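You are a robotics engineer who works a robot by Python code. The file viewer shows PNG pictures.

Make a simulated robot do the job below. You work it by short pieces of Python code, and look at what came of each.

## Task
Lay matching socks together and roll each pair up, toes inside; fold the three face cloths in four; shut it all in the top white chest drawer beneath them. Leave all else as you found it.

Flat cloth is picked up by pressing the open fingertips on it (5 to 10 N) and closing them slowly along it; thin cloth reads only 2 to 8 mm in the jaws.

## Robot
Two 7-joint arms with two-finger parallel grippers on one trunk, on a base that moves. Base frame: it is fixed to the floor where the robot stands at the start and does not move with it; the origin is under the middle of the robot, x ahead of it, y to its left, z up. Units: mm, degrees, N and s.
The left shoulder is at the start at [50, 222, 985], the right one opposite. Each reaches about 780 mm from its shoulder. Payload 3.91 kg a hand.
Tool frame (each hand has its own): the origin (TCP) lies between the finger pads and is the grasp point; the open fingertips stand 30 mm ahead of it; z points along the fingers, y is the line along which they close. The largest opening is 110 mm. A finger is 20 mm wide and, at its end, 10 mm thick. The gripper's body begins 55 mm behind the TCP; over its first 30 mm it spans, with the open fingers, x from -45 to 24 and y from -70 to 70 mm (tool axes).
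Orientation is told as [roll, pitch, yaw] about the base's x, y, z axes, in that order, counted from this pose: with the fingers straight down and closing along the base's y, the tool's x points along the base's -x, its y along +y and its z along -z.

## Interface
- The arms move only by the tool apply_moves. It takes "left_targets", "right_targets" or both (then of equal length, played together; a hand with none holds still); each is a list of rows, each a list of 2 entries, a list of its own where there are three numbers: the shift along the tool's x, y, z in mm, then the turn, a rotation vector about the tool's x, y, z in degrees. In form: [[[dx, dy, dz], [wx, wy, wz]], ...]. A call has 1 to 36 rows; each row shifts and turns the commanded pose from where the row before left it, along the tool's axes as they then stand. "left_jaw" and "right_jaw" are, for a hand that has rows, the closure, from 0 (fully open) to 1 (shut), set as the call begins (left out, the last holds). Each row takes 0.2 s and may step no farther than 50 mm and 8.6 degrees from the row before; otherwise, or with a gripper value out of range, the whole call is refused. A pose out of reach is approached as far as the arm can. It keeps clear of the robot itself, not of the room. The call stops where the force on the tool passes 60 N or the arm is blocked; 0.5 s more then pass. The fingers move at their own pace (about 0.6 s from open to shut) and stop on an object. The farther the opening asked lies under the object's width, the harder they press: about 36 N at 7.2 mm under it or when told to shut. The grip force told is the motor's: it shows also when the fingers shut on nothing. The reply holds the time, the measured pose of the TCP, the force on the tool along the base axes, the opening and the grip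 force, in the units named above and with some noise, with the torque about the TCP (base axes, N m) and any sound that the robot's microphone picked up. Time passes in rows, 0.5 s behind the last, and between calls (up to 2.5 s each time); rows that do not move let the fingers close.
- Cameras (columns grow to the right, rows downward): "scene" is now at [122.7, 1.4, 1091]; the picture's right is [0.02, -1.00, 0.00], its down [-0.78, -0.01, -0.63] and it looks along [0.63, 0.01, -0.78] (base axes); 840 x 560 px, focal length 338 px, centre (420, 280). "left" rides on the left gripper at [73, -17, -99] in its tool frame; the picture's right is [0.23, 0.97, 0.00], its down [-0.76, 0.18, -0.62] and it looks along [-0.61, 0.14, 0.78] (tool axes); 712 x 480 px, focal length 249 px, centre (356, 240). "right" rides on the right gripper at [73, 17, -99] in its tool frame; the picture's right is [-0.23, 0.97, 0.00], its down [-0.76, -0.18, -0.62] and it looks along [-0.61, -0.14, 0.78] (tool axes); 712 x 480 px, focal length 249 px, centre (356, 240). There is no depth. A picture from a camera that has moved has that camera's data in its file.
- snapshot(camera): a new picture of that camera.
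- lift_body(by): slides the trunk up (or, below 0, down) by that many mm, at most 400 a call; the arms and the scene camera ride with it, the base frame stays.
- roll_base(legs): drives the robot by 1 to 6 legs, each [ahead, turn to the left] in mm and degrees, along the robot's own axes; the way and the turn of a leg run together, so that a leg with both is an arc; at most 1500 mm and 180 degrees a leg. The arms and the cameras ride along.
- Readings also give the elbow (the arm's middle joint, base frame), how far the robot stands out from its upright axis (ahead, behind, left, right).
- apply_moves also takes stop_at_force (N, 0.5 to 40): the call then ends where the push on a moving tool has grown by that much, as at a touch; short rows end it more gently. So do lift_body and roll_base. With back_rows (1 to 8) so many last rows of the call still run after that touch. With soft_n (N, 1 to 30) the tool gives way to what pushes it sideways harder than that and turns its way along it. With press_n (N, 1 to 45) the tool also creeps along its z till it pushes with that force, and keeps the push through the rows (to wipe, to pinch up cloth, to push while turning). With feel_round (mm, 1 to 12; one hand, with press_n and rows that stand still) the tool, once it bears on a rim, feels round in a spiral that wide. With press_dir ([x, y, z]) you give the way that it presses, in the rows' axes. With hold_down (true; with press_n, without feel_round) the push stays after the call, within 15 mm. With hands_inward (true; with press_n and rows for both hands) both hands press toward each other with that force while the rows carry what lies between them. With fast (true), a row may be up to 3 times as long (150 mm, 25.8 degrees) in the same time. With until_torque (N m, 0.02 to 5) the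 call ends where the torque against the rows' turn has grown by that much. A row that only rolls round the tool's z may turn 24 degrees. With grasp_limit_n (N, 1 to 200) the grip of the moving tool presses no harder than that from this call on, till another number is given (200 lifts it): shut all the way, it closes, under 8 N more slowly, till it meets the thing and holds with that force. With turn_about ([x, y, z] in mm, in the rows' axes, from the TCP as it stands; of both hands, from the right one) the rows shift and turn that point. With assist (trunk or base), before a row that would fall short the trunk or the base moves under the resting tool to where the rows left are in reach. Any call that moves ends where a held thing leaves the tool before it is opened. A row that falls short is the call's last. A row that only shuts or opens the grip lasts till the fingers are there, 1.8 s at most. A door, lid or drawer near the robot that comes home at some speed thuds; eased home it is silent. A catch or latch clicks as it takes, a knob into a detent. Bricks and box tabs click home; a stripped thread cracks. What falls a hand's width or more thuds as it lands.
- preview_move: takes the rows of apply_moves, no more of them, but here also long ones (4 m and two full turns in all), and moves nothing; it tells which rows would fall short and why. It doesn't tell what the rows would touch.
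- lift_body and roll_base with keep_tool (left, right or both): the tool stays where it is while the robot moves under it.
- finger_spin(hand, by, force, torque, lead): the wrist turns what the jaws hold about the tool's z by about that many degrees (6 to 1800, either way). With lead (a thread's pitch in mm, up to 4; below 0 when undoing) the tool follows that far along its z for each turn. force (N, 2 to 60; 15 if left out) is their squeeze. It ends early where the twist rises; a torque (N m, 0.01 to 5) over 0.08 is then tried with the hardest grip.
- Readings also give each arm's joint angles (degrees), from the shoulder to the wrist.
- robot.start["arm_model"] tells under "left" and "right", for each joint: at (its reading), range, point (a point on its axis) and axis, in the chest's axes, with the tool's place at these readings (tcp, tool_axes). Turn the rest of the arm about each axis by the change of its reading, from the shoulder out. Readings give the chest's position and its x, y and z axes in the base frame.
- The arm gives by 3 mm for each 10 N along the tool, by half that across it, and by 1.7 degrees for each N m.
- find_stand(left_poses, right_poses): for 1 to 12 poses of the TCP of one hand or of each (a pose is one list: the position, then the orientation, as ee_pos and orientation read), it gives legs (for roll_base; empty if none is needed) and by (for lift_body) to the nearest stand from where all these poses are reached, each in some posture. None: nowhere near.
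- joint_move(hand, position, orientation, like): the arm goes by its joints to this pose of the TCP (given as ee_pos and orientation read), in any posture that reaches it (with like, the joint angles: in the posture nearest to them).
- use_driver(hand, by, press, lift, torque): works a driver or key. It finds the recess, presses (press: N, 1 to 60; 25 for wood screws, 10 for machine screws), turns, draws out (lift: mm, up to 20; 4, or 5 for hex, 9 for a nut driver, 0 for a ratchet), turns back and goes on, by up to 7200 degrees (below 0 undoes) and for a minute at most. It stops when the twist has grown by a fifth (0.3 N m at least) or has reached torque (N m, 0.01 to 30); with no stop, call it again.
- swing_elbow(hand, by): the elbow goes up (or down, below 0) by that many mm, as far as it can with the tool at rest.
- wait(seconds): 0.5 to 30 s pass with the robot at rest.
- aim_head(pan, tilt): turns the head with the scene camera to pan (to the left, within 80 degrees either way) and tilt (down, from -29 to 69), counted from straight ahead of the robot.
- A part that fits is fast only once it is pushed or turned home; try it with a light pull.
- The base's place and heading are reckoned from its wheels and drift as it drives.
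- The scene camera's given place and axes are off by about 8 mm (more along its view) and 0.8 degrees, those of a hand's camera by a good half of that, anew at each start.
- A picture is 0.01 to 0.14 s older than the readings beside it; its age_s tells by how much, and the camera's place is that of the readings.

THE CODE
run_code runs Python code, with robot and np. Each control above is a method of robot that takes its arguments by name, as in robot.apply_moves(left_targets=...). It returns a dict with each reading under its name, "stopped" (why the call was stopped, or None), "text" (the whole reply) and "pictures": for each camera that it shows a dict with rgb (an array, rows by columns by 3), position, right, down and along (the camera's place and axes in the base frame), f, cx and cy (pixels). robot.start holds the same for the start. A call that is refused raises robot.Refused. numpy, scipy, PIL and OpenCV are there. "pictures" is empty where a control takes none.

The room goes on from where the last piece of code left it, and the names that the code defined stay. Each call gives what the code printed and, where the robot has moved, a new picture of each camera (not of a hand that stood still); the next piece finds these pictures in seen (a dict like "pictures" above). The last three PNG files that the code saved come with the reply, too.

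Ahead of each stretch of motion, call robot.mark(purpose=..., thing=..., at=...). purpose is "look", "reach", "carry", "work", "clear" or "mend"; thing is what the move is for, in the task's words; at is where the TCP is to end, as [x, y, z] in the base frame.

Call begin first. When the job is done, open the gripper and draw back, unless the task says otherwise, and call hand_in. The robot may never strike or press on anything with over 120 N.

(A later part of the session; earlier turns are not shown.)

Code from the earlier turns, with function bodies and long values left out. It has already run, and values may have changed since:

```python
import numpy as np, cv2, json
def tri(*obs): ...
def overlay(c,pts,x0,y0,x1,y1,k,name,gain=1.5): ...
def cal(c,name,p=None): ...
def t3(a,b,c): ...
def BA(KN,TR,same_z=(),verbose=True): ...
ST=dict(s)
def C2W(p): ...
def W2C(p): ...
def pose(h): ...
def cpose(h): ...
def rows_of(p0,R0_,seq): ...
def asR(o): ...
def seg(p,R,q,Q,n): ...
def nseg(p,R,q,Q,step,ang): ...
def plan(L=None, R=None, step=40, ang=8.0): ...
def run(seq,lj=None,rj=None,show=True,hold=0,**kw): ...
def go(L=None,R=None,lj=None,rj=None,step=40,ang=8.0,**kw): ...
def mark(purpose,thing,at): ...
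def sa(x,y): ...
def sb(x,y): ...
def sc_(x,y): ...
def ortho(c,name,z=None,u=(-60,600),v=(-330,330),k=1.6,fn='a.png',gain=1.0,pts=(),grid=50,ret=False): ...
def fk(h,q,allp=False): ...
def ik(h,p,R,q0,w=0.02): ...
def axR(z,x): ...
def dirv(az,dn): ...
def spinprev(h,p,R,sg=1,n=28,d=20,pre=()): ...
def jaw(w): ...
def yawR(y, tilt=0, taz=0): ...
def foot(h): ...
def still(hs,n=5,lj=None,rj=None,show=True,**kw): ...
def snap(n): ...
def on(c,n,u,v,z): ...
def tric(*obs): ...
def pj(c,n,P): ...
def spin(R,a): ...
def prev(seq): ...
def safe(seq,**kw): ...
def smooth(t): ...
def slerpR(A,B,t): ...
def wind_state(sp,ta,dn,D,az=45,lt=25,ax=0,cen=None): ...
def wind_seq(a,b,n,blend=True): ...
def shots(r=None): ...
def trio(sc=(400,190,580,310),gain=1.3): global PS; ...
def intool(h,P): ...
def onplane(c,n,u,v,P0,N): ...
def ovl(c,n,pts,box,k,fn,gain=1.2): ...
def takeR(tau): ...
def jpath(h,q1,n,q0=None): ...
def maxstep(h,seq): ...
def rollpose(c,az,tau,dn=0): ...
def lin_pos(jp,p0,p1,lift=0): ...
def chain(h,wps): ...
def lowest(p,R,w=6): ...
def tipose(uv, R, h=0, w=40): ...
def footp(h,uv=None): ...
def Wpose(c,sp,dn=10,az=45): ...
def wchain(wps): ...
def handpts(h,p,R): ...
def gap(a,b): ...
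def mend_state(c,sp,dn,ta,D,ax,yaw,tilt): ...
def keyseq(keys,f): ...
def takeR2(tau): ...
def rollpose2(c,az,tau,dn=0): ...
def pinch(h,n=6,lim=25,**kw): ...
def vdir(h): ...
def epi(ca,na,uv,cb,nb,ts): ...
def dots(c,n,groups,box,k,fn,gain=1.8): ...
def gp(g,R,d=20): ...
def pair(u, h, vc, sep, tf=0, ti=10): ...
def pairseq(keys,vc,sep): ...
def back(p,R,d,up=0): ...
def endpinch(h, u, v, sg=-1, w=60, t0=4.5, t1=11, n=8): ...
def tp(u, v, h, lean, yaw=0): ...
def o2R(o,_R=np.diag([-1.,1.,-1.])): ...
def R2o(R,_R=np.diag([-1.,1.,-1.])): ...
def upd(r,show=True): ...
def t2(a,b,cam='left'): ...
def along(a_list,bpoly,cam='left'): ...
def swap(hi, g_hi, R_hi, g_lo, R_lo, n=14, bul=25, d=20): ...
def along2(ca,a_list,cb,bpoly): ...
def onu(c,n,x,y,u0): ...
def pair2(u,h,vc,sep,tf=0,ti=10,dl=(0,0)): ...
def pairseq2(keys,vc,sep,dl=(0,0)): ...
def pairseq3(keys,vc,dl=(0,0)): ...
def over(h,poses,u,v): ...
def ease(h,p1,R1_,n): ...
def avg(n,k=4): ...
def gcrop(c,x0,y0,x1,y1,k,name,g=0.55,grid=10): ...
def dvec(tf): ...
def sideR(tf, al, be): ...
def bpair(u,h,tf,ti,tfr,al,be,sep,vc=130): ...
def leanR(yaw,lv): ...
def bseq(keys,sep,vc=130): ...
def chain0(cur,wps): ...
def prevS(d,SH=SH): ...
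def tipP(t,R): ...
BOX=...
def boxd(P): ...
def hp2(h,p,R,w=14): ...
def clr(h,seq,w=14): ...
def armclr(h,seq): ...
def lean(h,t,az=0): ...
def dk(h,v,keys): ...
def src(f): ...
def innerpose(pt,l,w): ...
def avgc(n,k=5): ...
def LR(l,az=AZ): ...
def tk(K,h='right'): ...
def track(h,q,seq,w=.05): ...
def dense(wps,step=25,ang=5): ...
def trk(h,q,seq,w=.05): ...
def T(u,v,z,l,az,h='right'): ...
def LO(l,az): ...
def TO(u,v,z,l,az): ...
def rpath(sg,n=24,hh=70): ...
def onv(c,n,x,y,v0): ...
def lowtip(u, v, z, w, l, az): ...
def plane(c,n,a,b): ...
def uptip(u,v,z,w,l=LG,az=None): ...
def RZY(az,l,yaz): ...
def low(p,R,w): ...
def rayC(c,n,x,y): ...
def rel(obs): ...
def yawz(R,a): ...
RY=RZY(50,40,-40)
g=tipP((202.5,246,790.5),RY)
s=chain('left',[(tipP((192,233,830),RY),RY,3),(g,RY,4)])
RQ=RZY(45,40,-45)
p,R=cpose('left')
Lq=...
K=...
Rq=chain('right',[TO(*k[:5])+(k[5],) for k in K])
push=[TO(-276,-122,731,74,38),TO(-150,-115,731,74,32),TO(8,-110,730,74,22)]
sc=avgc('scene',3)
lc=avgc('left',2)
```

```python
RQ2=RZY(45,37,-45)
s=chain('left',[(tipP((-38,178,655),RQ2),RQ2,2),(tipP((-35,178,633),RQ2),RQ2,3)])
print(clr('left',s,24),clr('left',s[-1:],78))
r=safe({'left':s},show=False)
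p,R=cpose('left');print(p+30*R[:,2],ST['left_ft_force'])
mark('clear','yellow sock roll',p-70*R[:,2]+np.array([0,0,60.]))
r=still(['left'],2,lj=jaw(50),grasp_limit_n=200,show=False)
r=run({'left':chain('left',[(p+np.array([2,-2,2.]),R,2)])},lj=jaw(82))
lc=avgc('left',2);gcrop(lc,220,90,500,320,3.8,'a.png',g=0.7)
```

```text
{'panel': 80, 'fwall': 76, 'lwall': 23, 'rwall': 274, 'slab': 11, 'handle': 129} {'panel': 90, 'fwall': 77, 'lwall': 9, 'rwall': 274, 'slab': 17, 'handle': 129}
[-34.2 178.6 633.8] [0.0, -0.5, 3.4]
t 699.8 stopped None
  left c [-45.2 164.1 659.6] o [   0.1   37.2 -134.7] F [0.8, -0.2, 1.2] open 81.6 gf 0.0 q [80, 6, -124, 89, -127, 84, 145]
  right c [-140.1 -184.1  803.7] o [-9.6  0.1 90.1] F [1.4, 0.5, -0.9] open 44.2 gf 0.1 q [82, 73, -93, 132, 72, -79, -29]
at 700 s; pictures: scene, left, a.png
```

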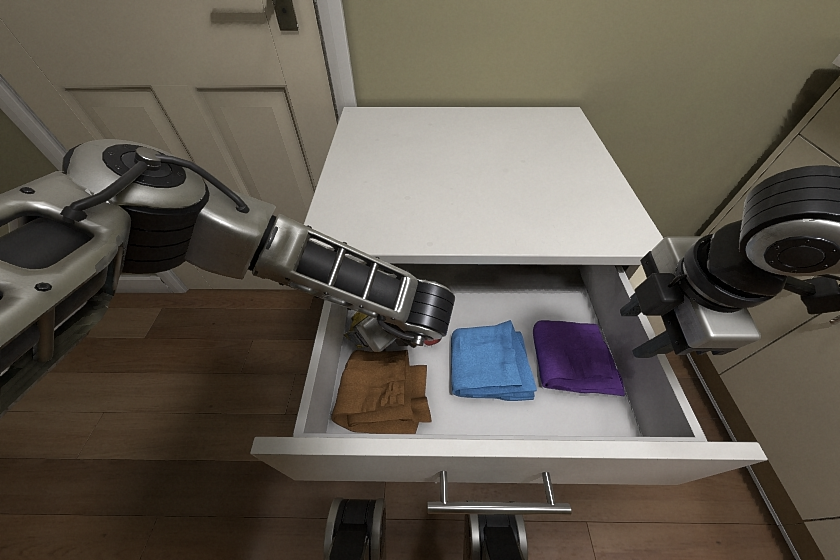

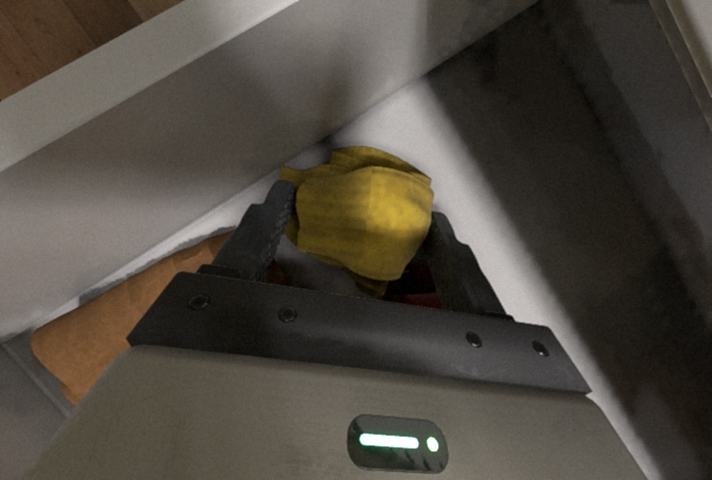

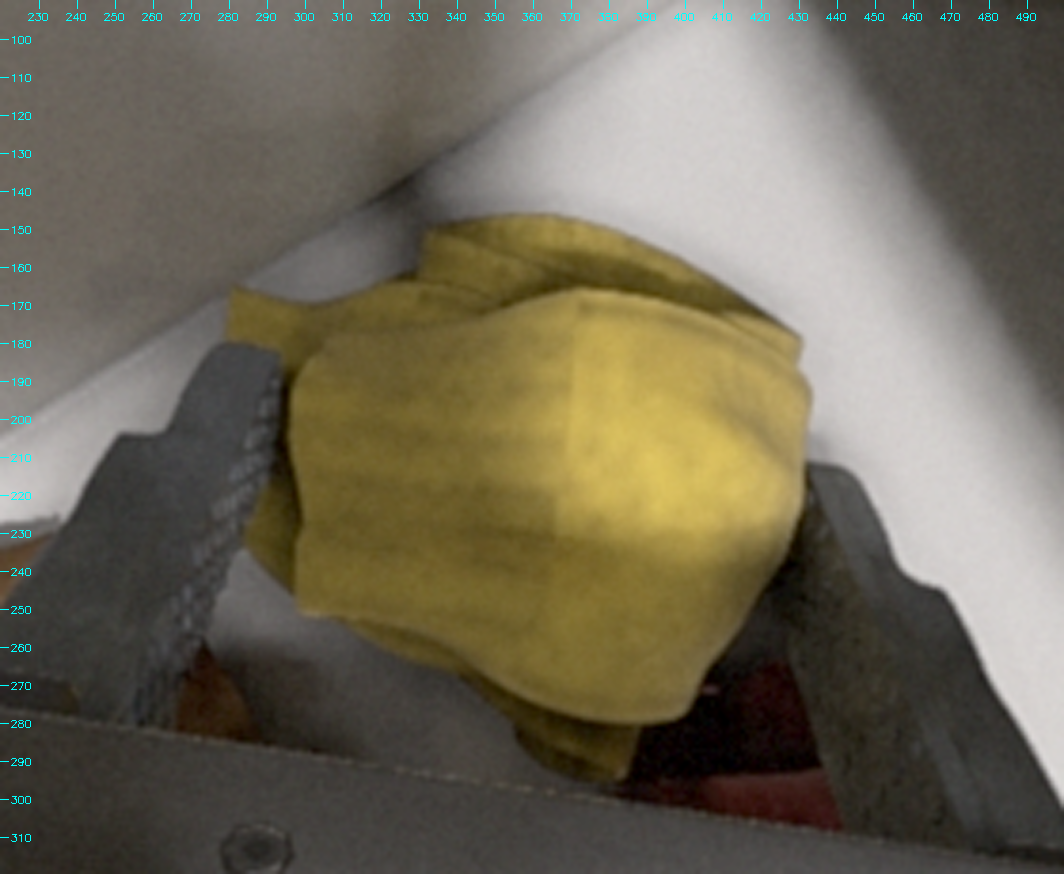

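```python
p,R=cpose('left')
RE=RZY(15,25,-75)
s=chain('left',[(p+np.array([-3,-3,9.]),R,1),(p+np.array([-22,-20,50.]),R,2),(p+np.array([-40,-20,120.]),R,2)])
s2=chain0(s[-1],[(tipP((-90,190,840),slerpR(R,RE,.6)),slerpR(R,RE,.6),3),(tipP((-90,255,880),RE),RE,3)])
print(clr('left',s+s2,82),maxstep('left',s+s2))
r=safe({'left':s},show=False)
lc=avgc('left',3);gcrop(lc,220,60,520,300,3.6,'a.png',g=0.7)
r=safe({'left':s2})
sc=avgc('scene',8)
gcrop(sc,320,270,640,445,3.4,'b.png',g=0.65)
gcrop(sc,335,280,455,360,9,'c.png',g=0.6)
```

```text
{'panel': 72, 'fwall': 73, 'lwall': 12, 'rwall': 260, 'slab': 15, 'handle': 129} (np.float64(36.1386219991853), np.float64(6.512499156389931))
t 703.3 stopped None
  left c [-102.6  251.1  907.4] o [   0.    25.1 -165.2] F [1.6, -1.9, -0.2] open 81.6 gf 0.1 q [112, 48, -105, 134, -103, 86, 101]
  right c [-140.2 -184.2  803.6] o [-9.5  0.1 90.1] F [1.3, 0.0, -1.5] open 44.2 gf 0.0 q [82, 73, -93, 132, 72, -79, -29]
at 703 s; pictures: scene, left, a.png, b.png, c.png
```

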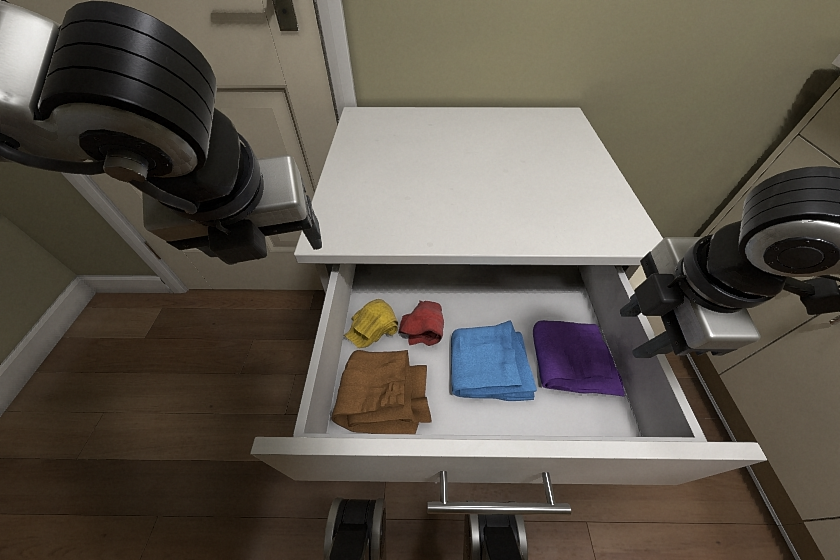

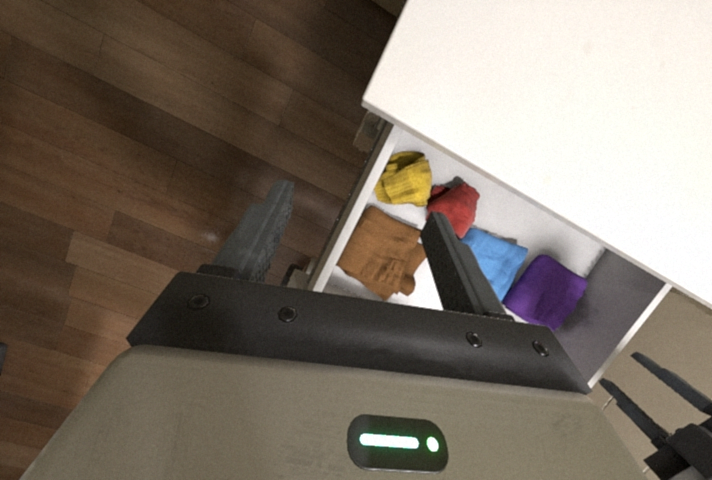

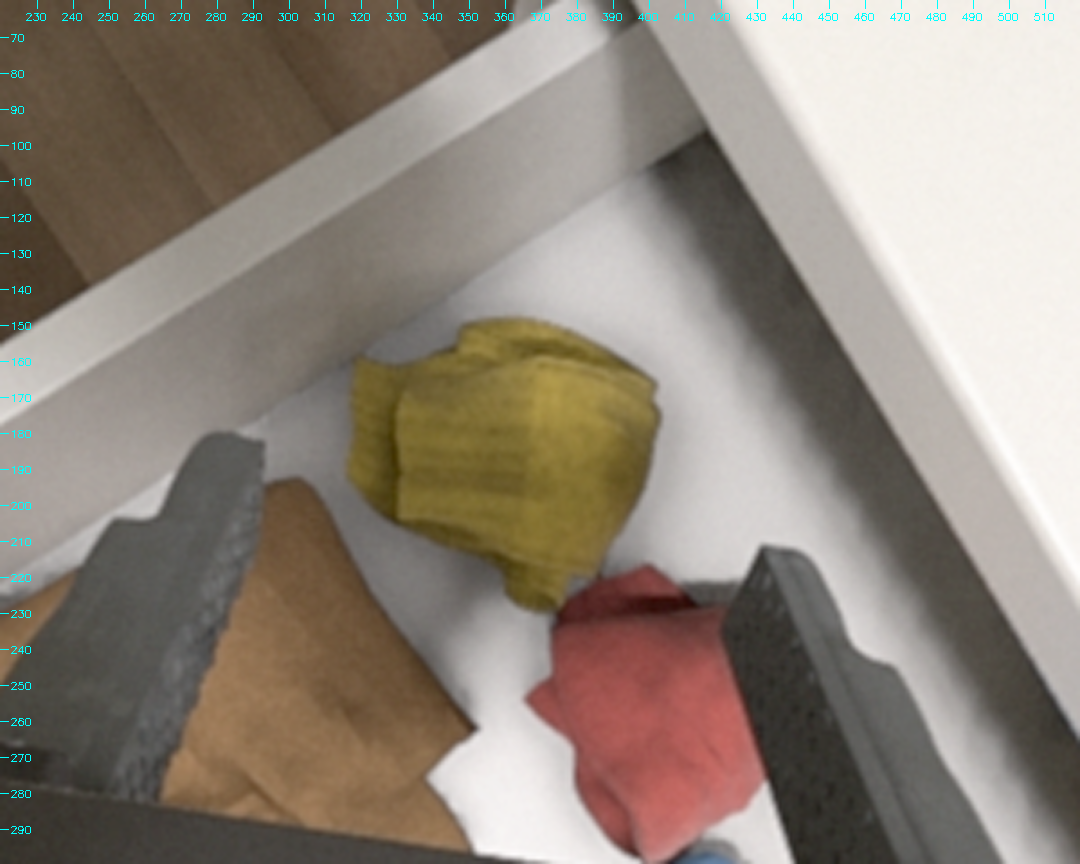

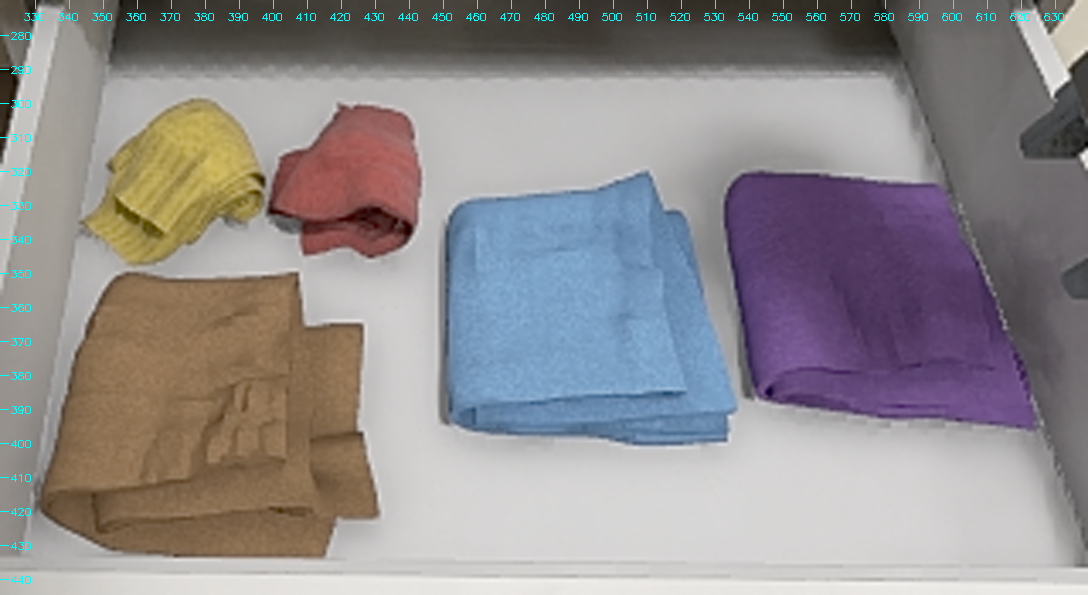

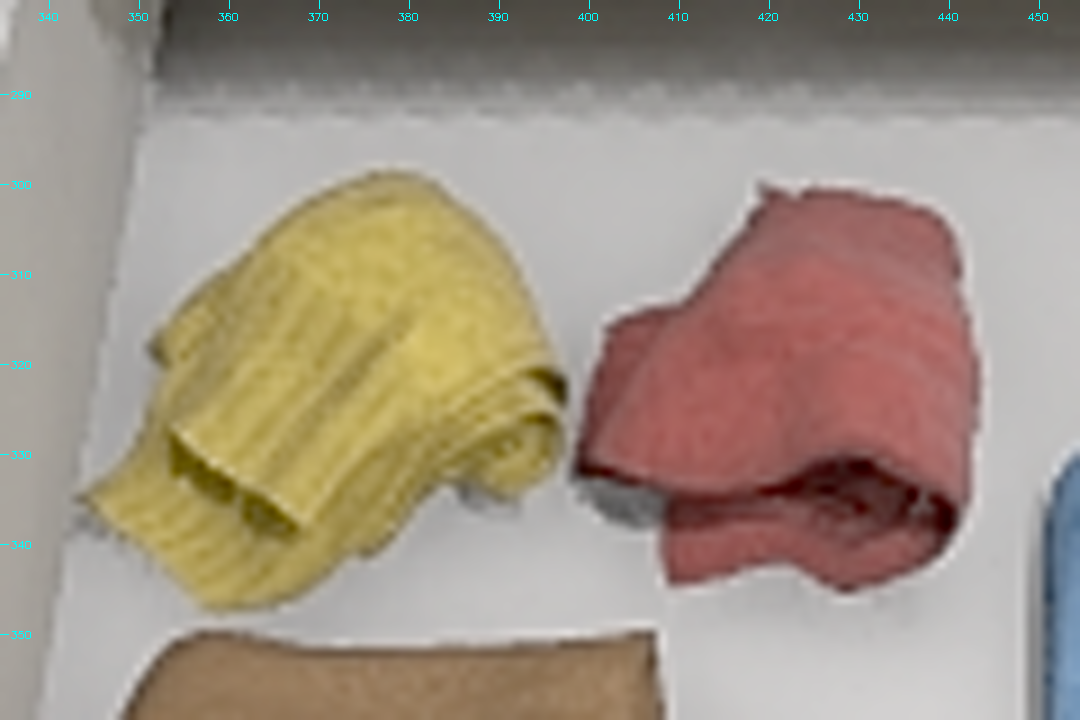

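```python
ortho(lc,'left',z=640,u=(-110,40),v=(40,240),k=5,fn='a.png',gain=1.5,grid=10)
for nm,a,b in [('inner cuff far corner',(319,160),(343,335)),('outer cuff near corner',(330,204),(368.5,338.5)),('outer cuff far corner',(331,172),(353.5,327)),('near-right',(372,229),(393,333))]:
    print(nm,tric((lc,'left',*a),(sc,'scene',*b)))
ortho(sc,'scene',z=635,u=(-255,30),v=(-245,240),k=2.2,fn='b.png',gain=1.3,grid=50)
```

```text
inner cuff far corner (array([-54.7, 228.6, 622.4]), [2.1, 2.1])
outer cuff near corner (array([-74.5, 178.8, 646.6]), [0.9, 0.9])
outer cuff far corner (array([-56.2, 204.8, 653.1]), [1.8, 1.8])
near-right (array([-52.9, 135.4, 633.2]), [5.6, 5.6])
at 703 s; pictures: a.png, b.png
```

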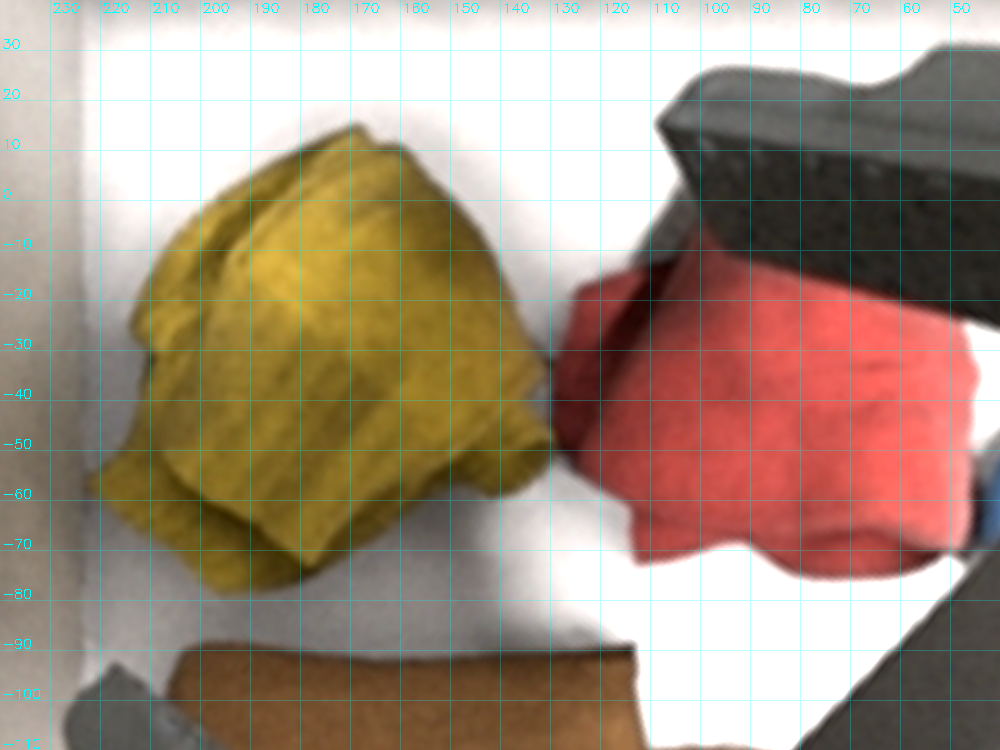

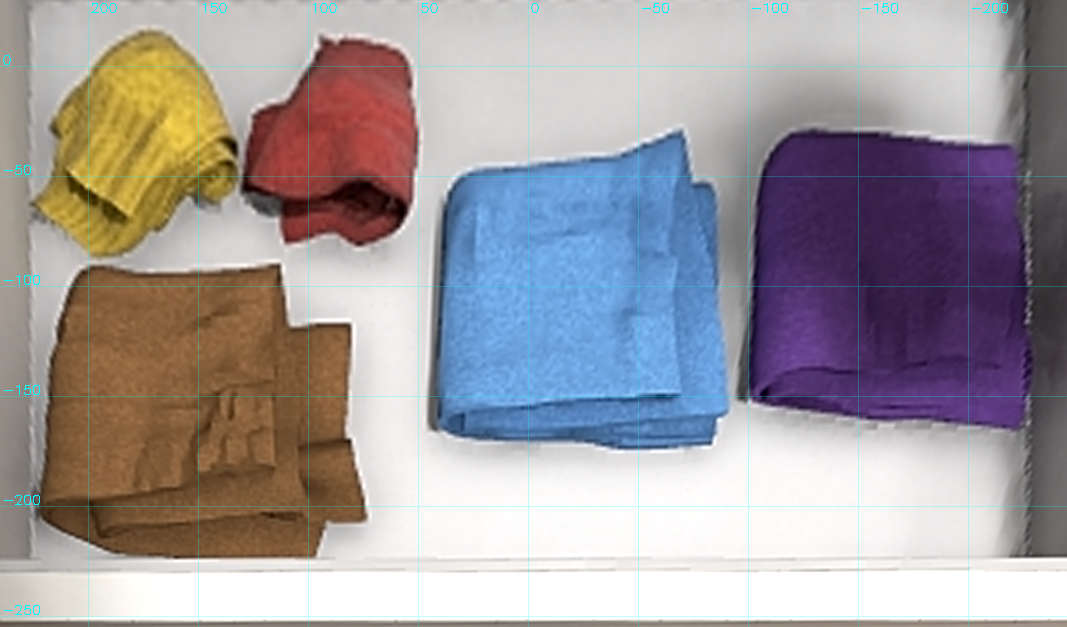

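```python
lc2=avgc('left',6)
gcrop(lc2,325,195,440,310,8,'a.png',g=0.6)
print(tric((lc,'left',352,263),(sc,'scene',407.2,349.7)))
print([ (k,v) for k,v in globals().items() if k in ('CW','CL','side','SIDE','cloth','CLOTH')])
```

```text
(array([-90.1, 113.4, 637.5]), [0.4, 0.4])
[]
at 703 s; pictures: a.png
```

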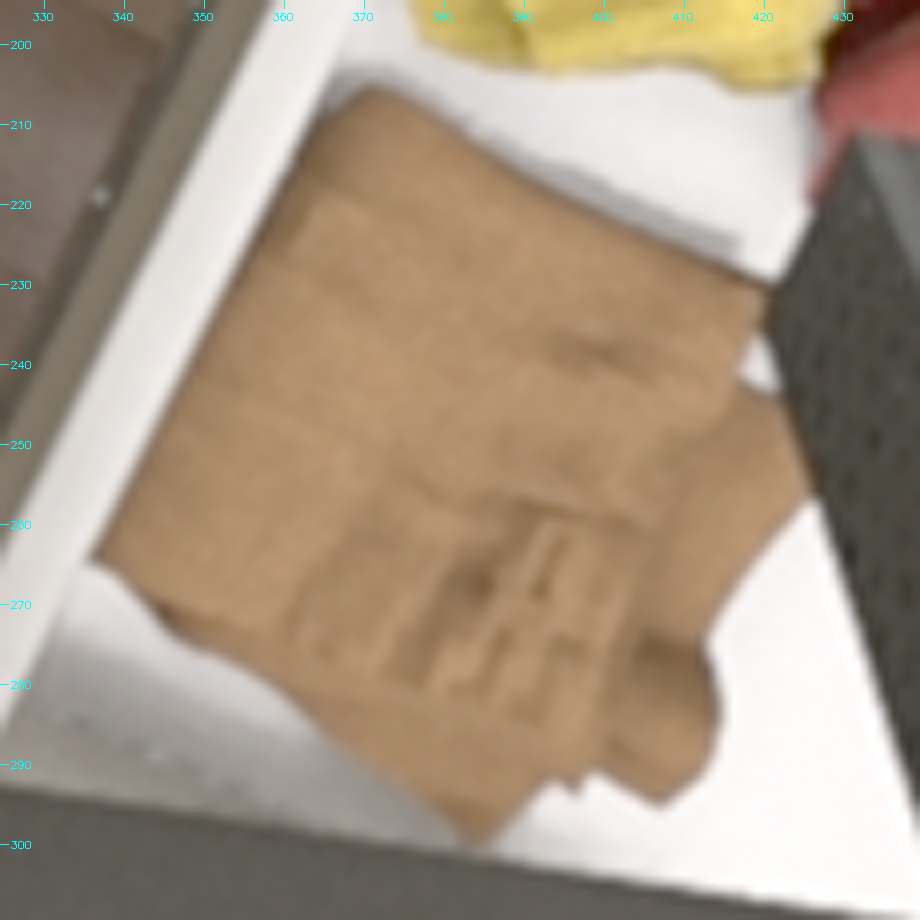

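```python
print(BOX)
print(cpose('left'),cpose('right'))
from PIL import Image
r=robot.snapshot(camera='scene')
im=r['pictures']['scene']['rgb']
Image.fromarray(im).resize((1680,1120),Image.LANCZOS).save('s.png')
r=robot.snapshot(camera='left')
Image.fromarray(r['pictures']['left']['rgb']).resize((1424,960),Image.LANCZOS).save('l.png')
r=robot.snapshot(camera='right')
Image.fromarray(r['pictures']['right']['rgb']).resize((1424,960),Image.LANCZOS).save('r.png')
```

```text
{'panel': ((-277, -260), (-278, 272), (587, 757)), 'fwall': ((-260, -247), (-253, 245), (600, 720)), 'lwall': ((-260, 10), (228, 241), (600, 725)), 'rwall': ((-260, 10), (-247, -234), (600, 725)), 'slab': ((-6, 492), (-289, 286), (757, 780)), 'handle': ((-322, -277), (-88, 82), (663, 678))}
(array([-102.6,  251.1,  907.4]), array([[ 0.9,  0.3,  0.4],
       [ 0.2, -1. ,  0.1],
       [ 0.4,  0. , -0.9]])) (array([-140.2, -184.2,  803.6]), array([[ 0. , -1. ,  0.2],
       [-1. , -0. , -0. ],
       [ 0. , -0.2, -1. ]]))
at 703 s; pictures: s.png, l.png, r.png
```

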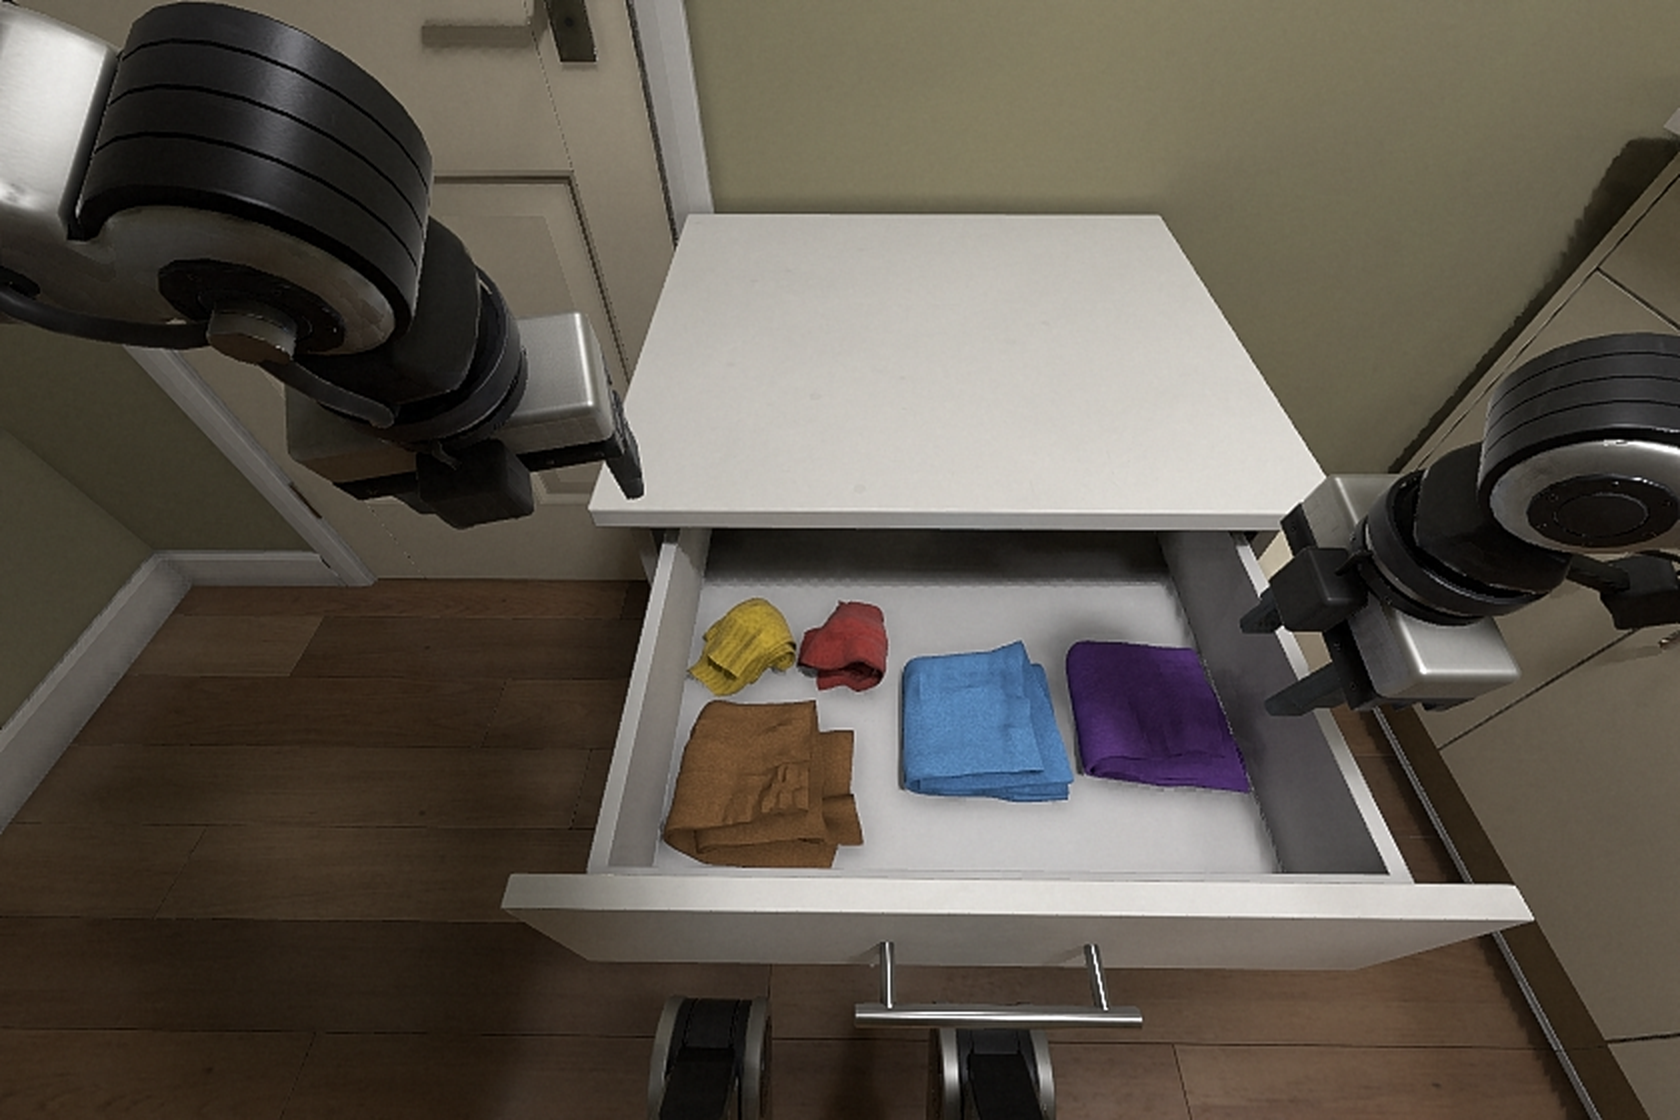

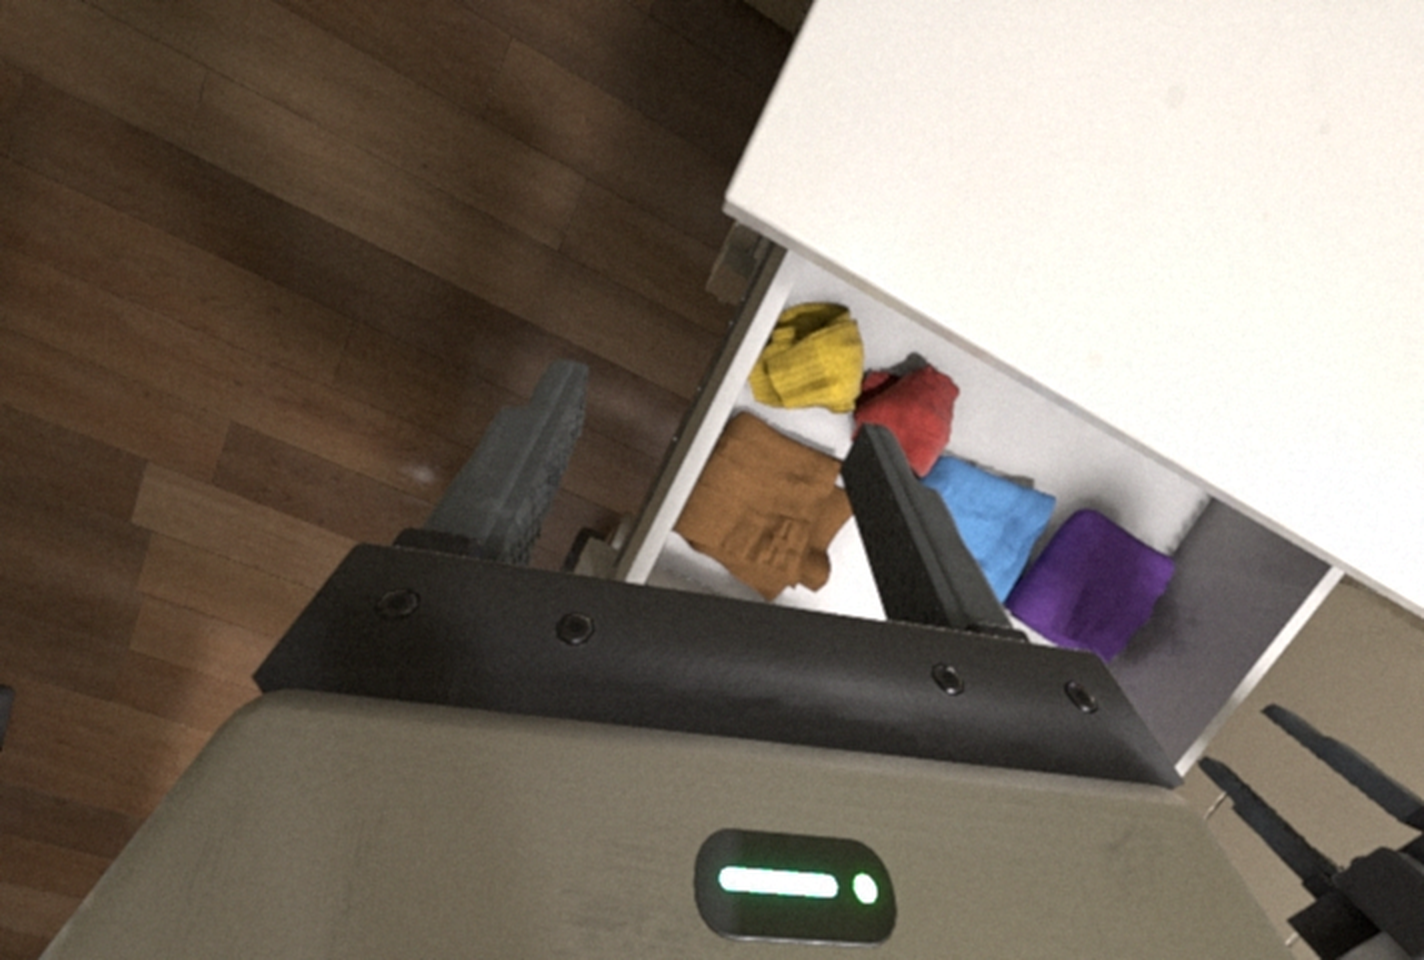

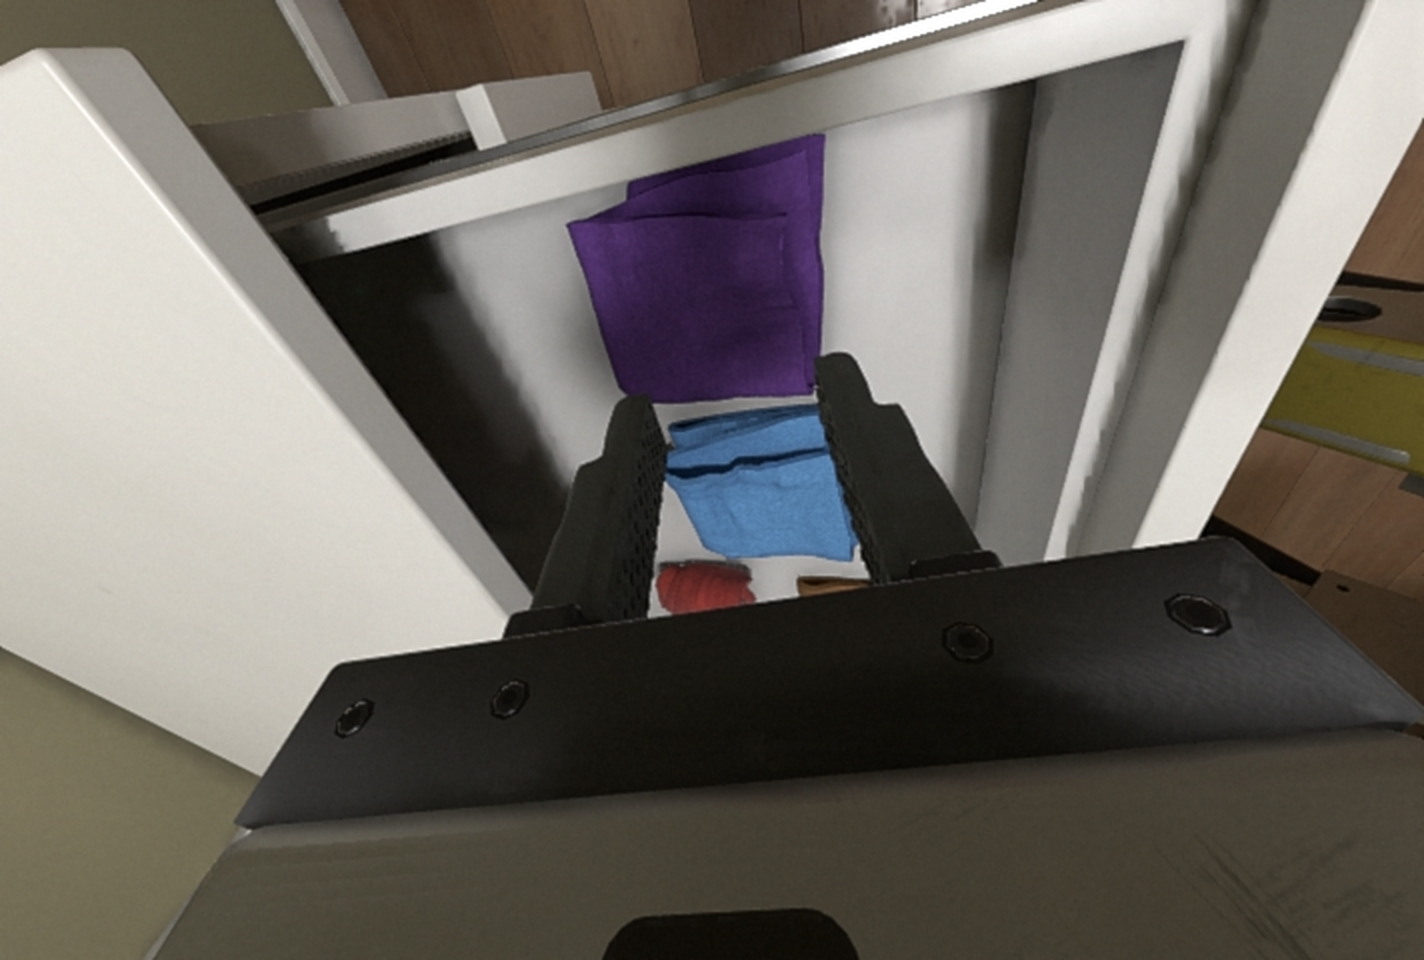

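```python
c=avgc('scene',8)
im=Image.fromarray(c['rgb']).crop((315,285,645,450)).resize((1650,825),Image.LANCZOS)
im.save('s.png')
c2=avgc('left',6)
Image.fromarray(c2['rgb']).crop((325,135,600,335)).resize((1375,1000),Image.LANCZOS).save('l.png')
```

```text
at 703 s; pictures: s.png, l.png
```

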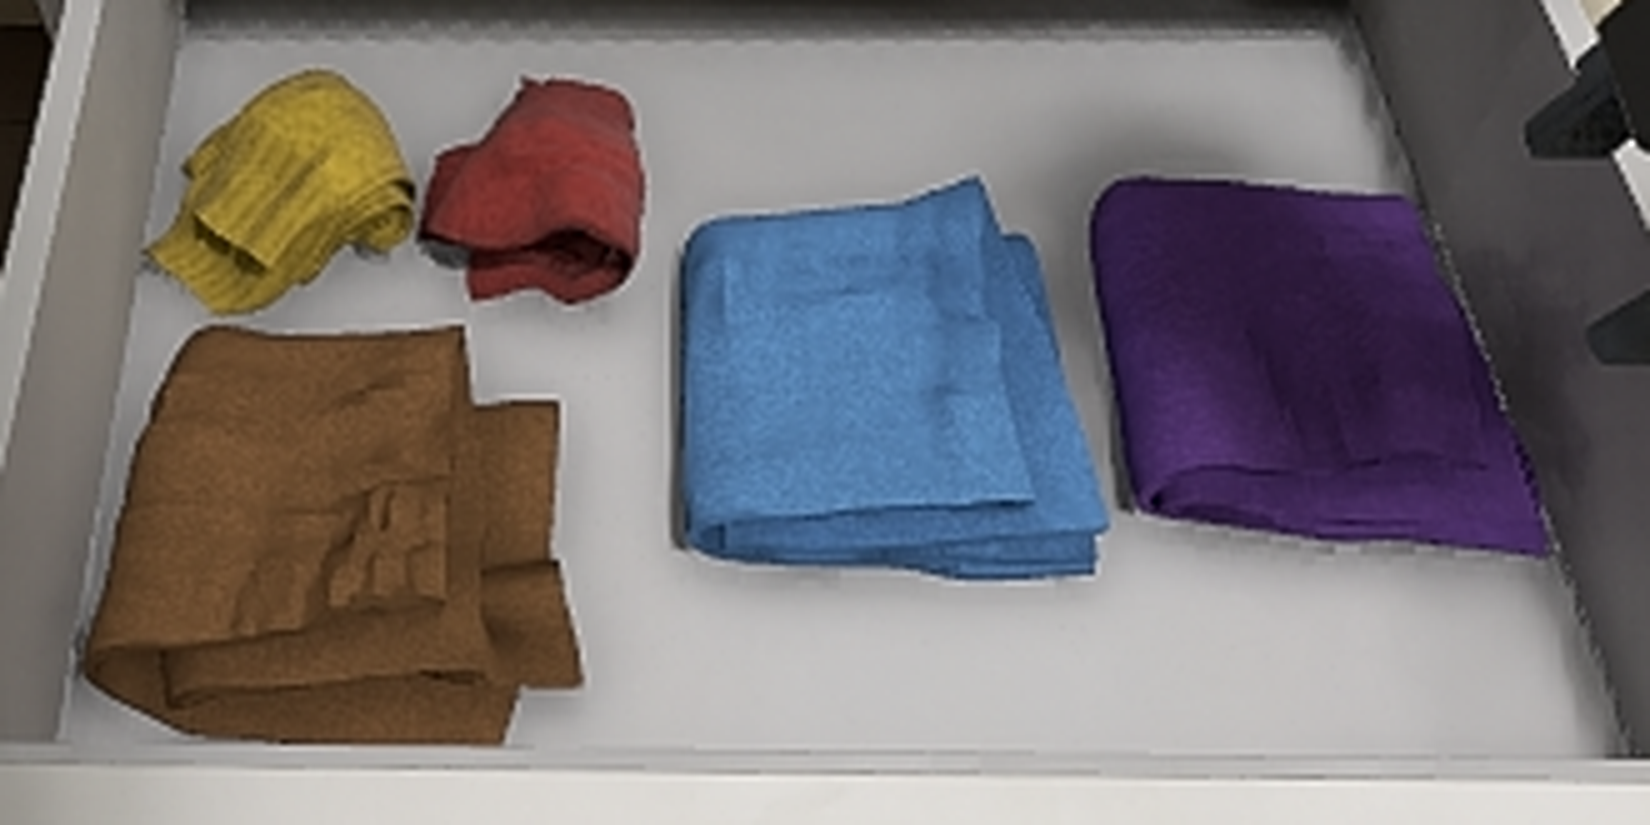

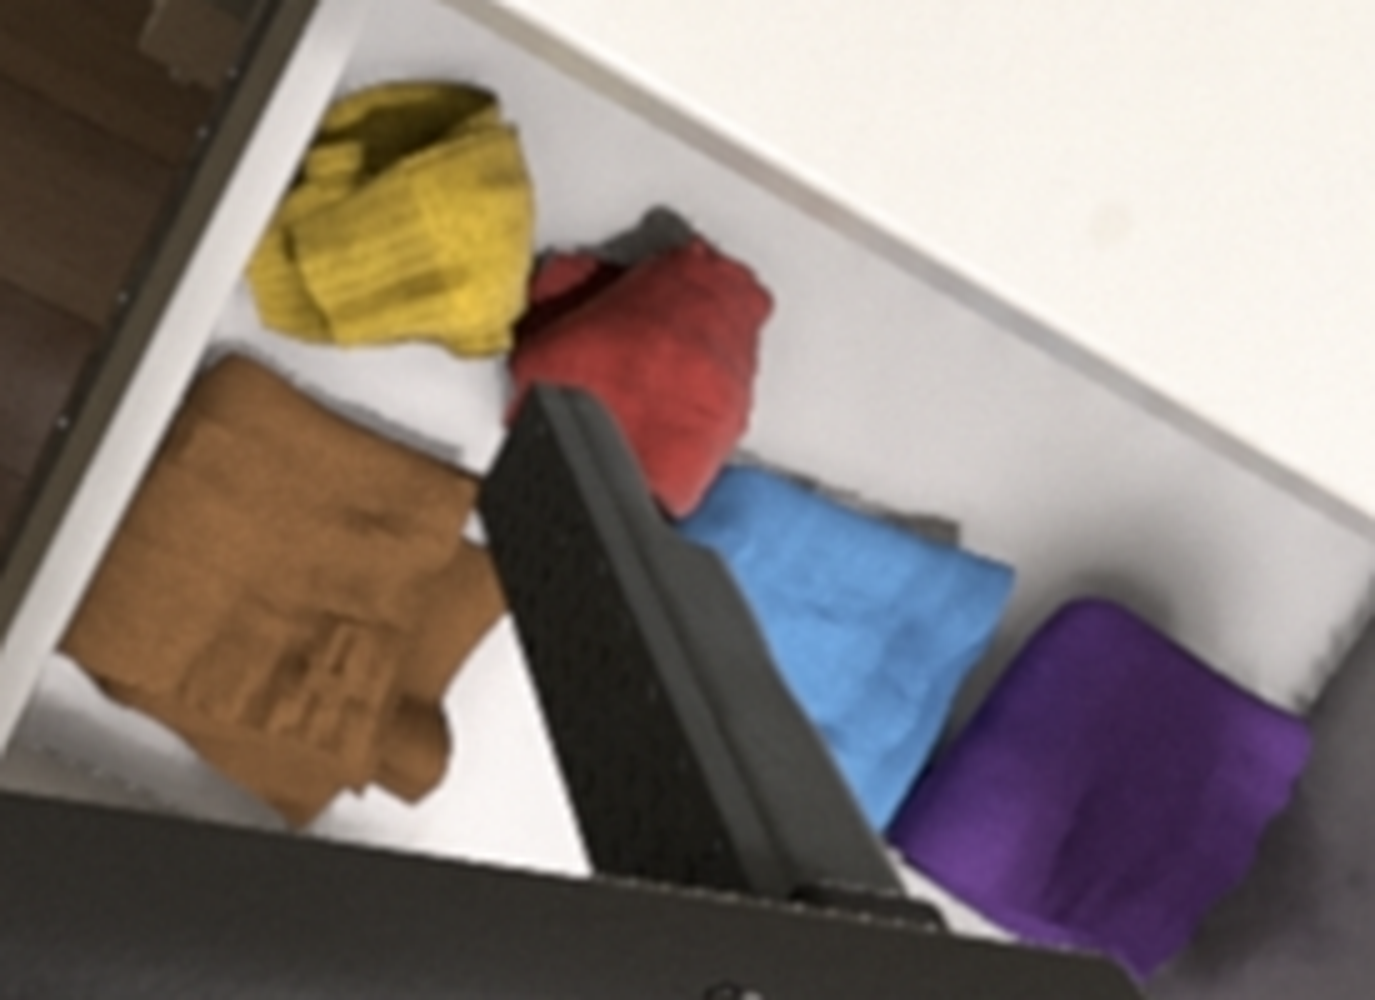

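```python
ortho(c,'scene',z=630,u=(-260,40),v=(-250,250),k=3.2,fn='a.png',gain=1.2)
im,UU,VV=ortho(c,'scene',z=630,u=(-260,40),v=(-250,250),k=2,ret=True)
hsv=cv2.cvtColor(im,cv2.COLOR_RGB2HSV)
H,S,V=[hsv[...,i].astype(int) for i in range(3)]
for nm,m in dict(brown=(H>8)&(H<19)&(S>100)&(UU<-75)&(VV>50)&(VV<235),blue=(H>95)&(H<115)&(S>80),purple=(H>125)&(H<150)&(S>90)).items():
    m=cv2.morphologyEx(m.astype(np.uint8),cv2.MORPH_OPEN,np.ones((5,5)))
    cs,_=cv2.findContours(m,cv2.RETR_EXTERNAL,cv2.CHAIN_APPROX_NONE);cc=max(cs,key=cv2.contourArea)
    print(nm,cv2.contourArea(cc)/4,cv2.contourArea(cv2.convexHull(cc))/4,np.array(cv2.minAreaRect(cc)[1])/2)
```

```text
brown 16501.75 17591.5 [148. 133.]
blue 16266.25 16836.5 [143.2 132.9]
purple 15490.125 15828.875 [130.9 130.1]
at 703 s; pictures: a.png
```

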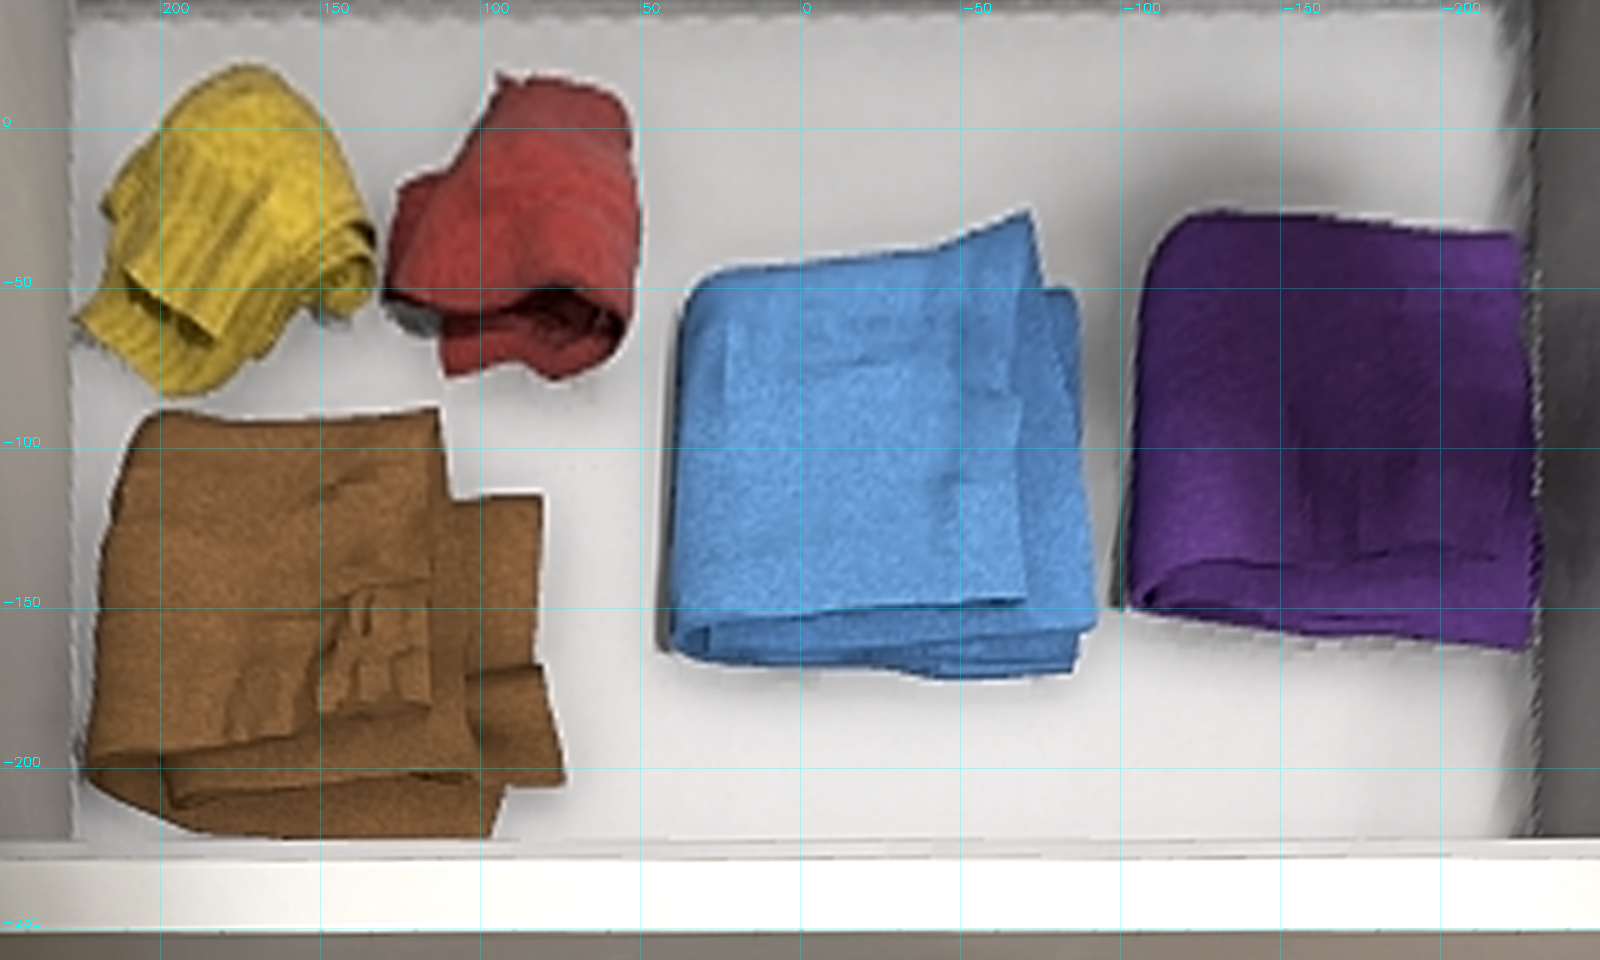

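```python
st=robot.start['pictures']['scene']
Image.fromarray(st['rgb']).resize((1680,1120),Image.LANCZOS).save('s.png')
try:
    ortho(st,'scene',u=(-60,560),v=(-330,330),k=1.8,fn='a.png')
except Exception as e: print(e)
import types
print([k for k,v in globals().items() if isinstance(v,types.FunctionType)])
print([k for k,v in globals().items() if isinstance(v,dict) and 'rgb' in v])
```

```text
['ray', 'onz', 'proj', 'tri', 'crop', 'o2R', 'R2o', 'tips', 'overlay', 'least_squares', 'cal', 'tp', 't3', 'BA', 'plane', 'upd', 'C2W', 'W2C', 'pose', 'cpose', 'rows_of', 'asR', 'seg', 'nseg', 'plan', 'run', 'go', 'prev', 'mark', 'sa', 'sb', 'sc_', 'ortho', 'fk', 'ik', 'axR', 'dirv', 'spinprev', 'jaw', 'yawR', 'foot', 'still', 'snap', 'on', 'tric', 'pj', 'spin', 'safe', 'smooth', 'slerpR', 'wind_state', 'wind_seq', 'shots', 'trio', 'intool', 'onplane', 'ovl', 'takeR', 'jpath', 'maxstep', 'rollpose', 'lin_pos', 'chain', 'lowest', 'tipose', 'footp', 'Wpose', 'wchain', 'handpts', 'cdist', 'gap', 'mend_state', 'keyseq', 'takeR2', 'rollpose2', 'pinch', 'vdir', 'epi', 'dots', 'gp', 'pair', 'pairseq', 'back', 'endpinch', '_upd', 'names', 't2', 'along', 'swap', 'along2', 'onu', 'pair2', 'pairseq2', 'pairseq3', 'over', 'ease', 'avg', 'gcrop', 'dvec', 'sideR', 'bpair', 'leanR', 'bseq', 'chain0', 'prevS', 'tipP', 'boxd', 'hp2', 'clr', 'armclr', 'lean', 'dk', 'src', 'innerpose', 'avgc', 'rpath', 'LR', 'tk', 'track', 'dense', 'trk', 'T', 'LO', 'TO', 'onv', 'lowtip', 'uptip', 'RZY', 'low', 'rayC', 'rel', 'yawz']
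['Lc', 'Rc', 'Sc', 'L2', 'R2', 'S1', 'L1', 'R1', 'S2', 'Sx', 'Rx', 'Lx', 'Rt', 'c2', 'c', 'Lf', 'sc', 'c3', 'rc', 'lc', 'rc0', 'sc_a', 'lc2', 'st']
at 703 s; pictures: s.png, a.png
```

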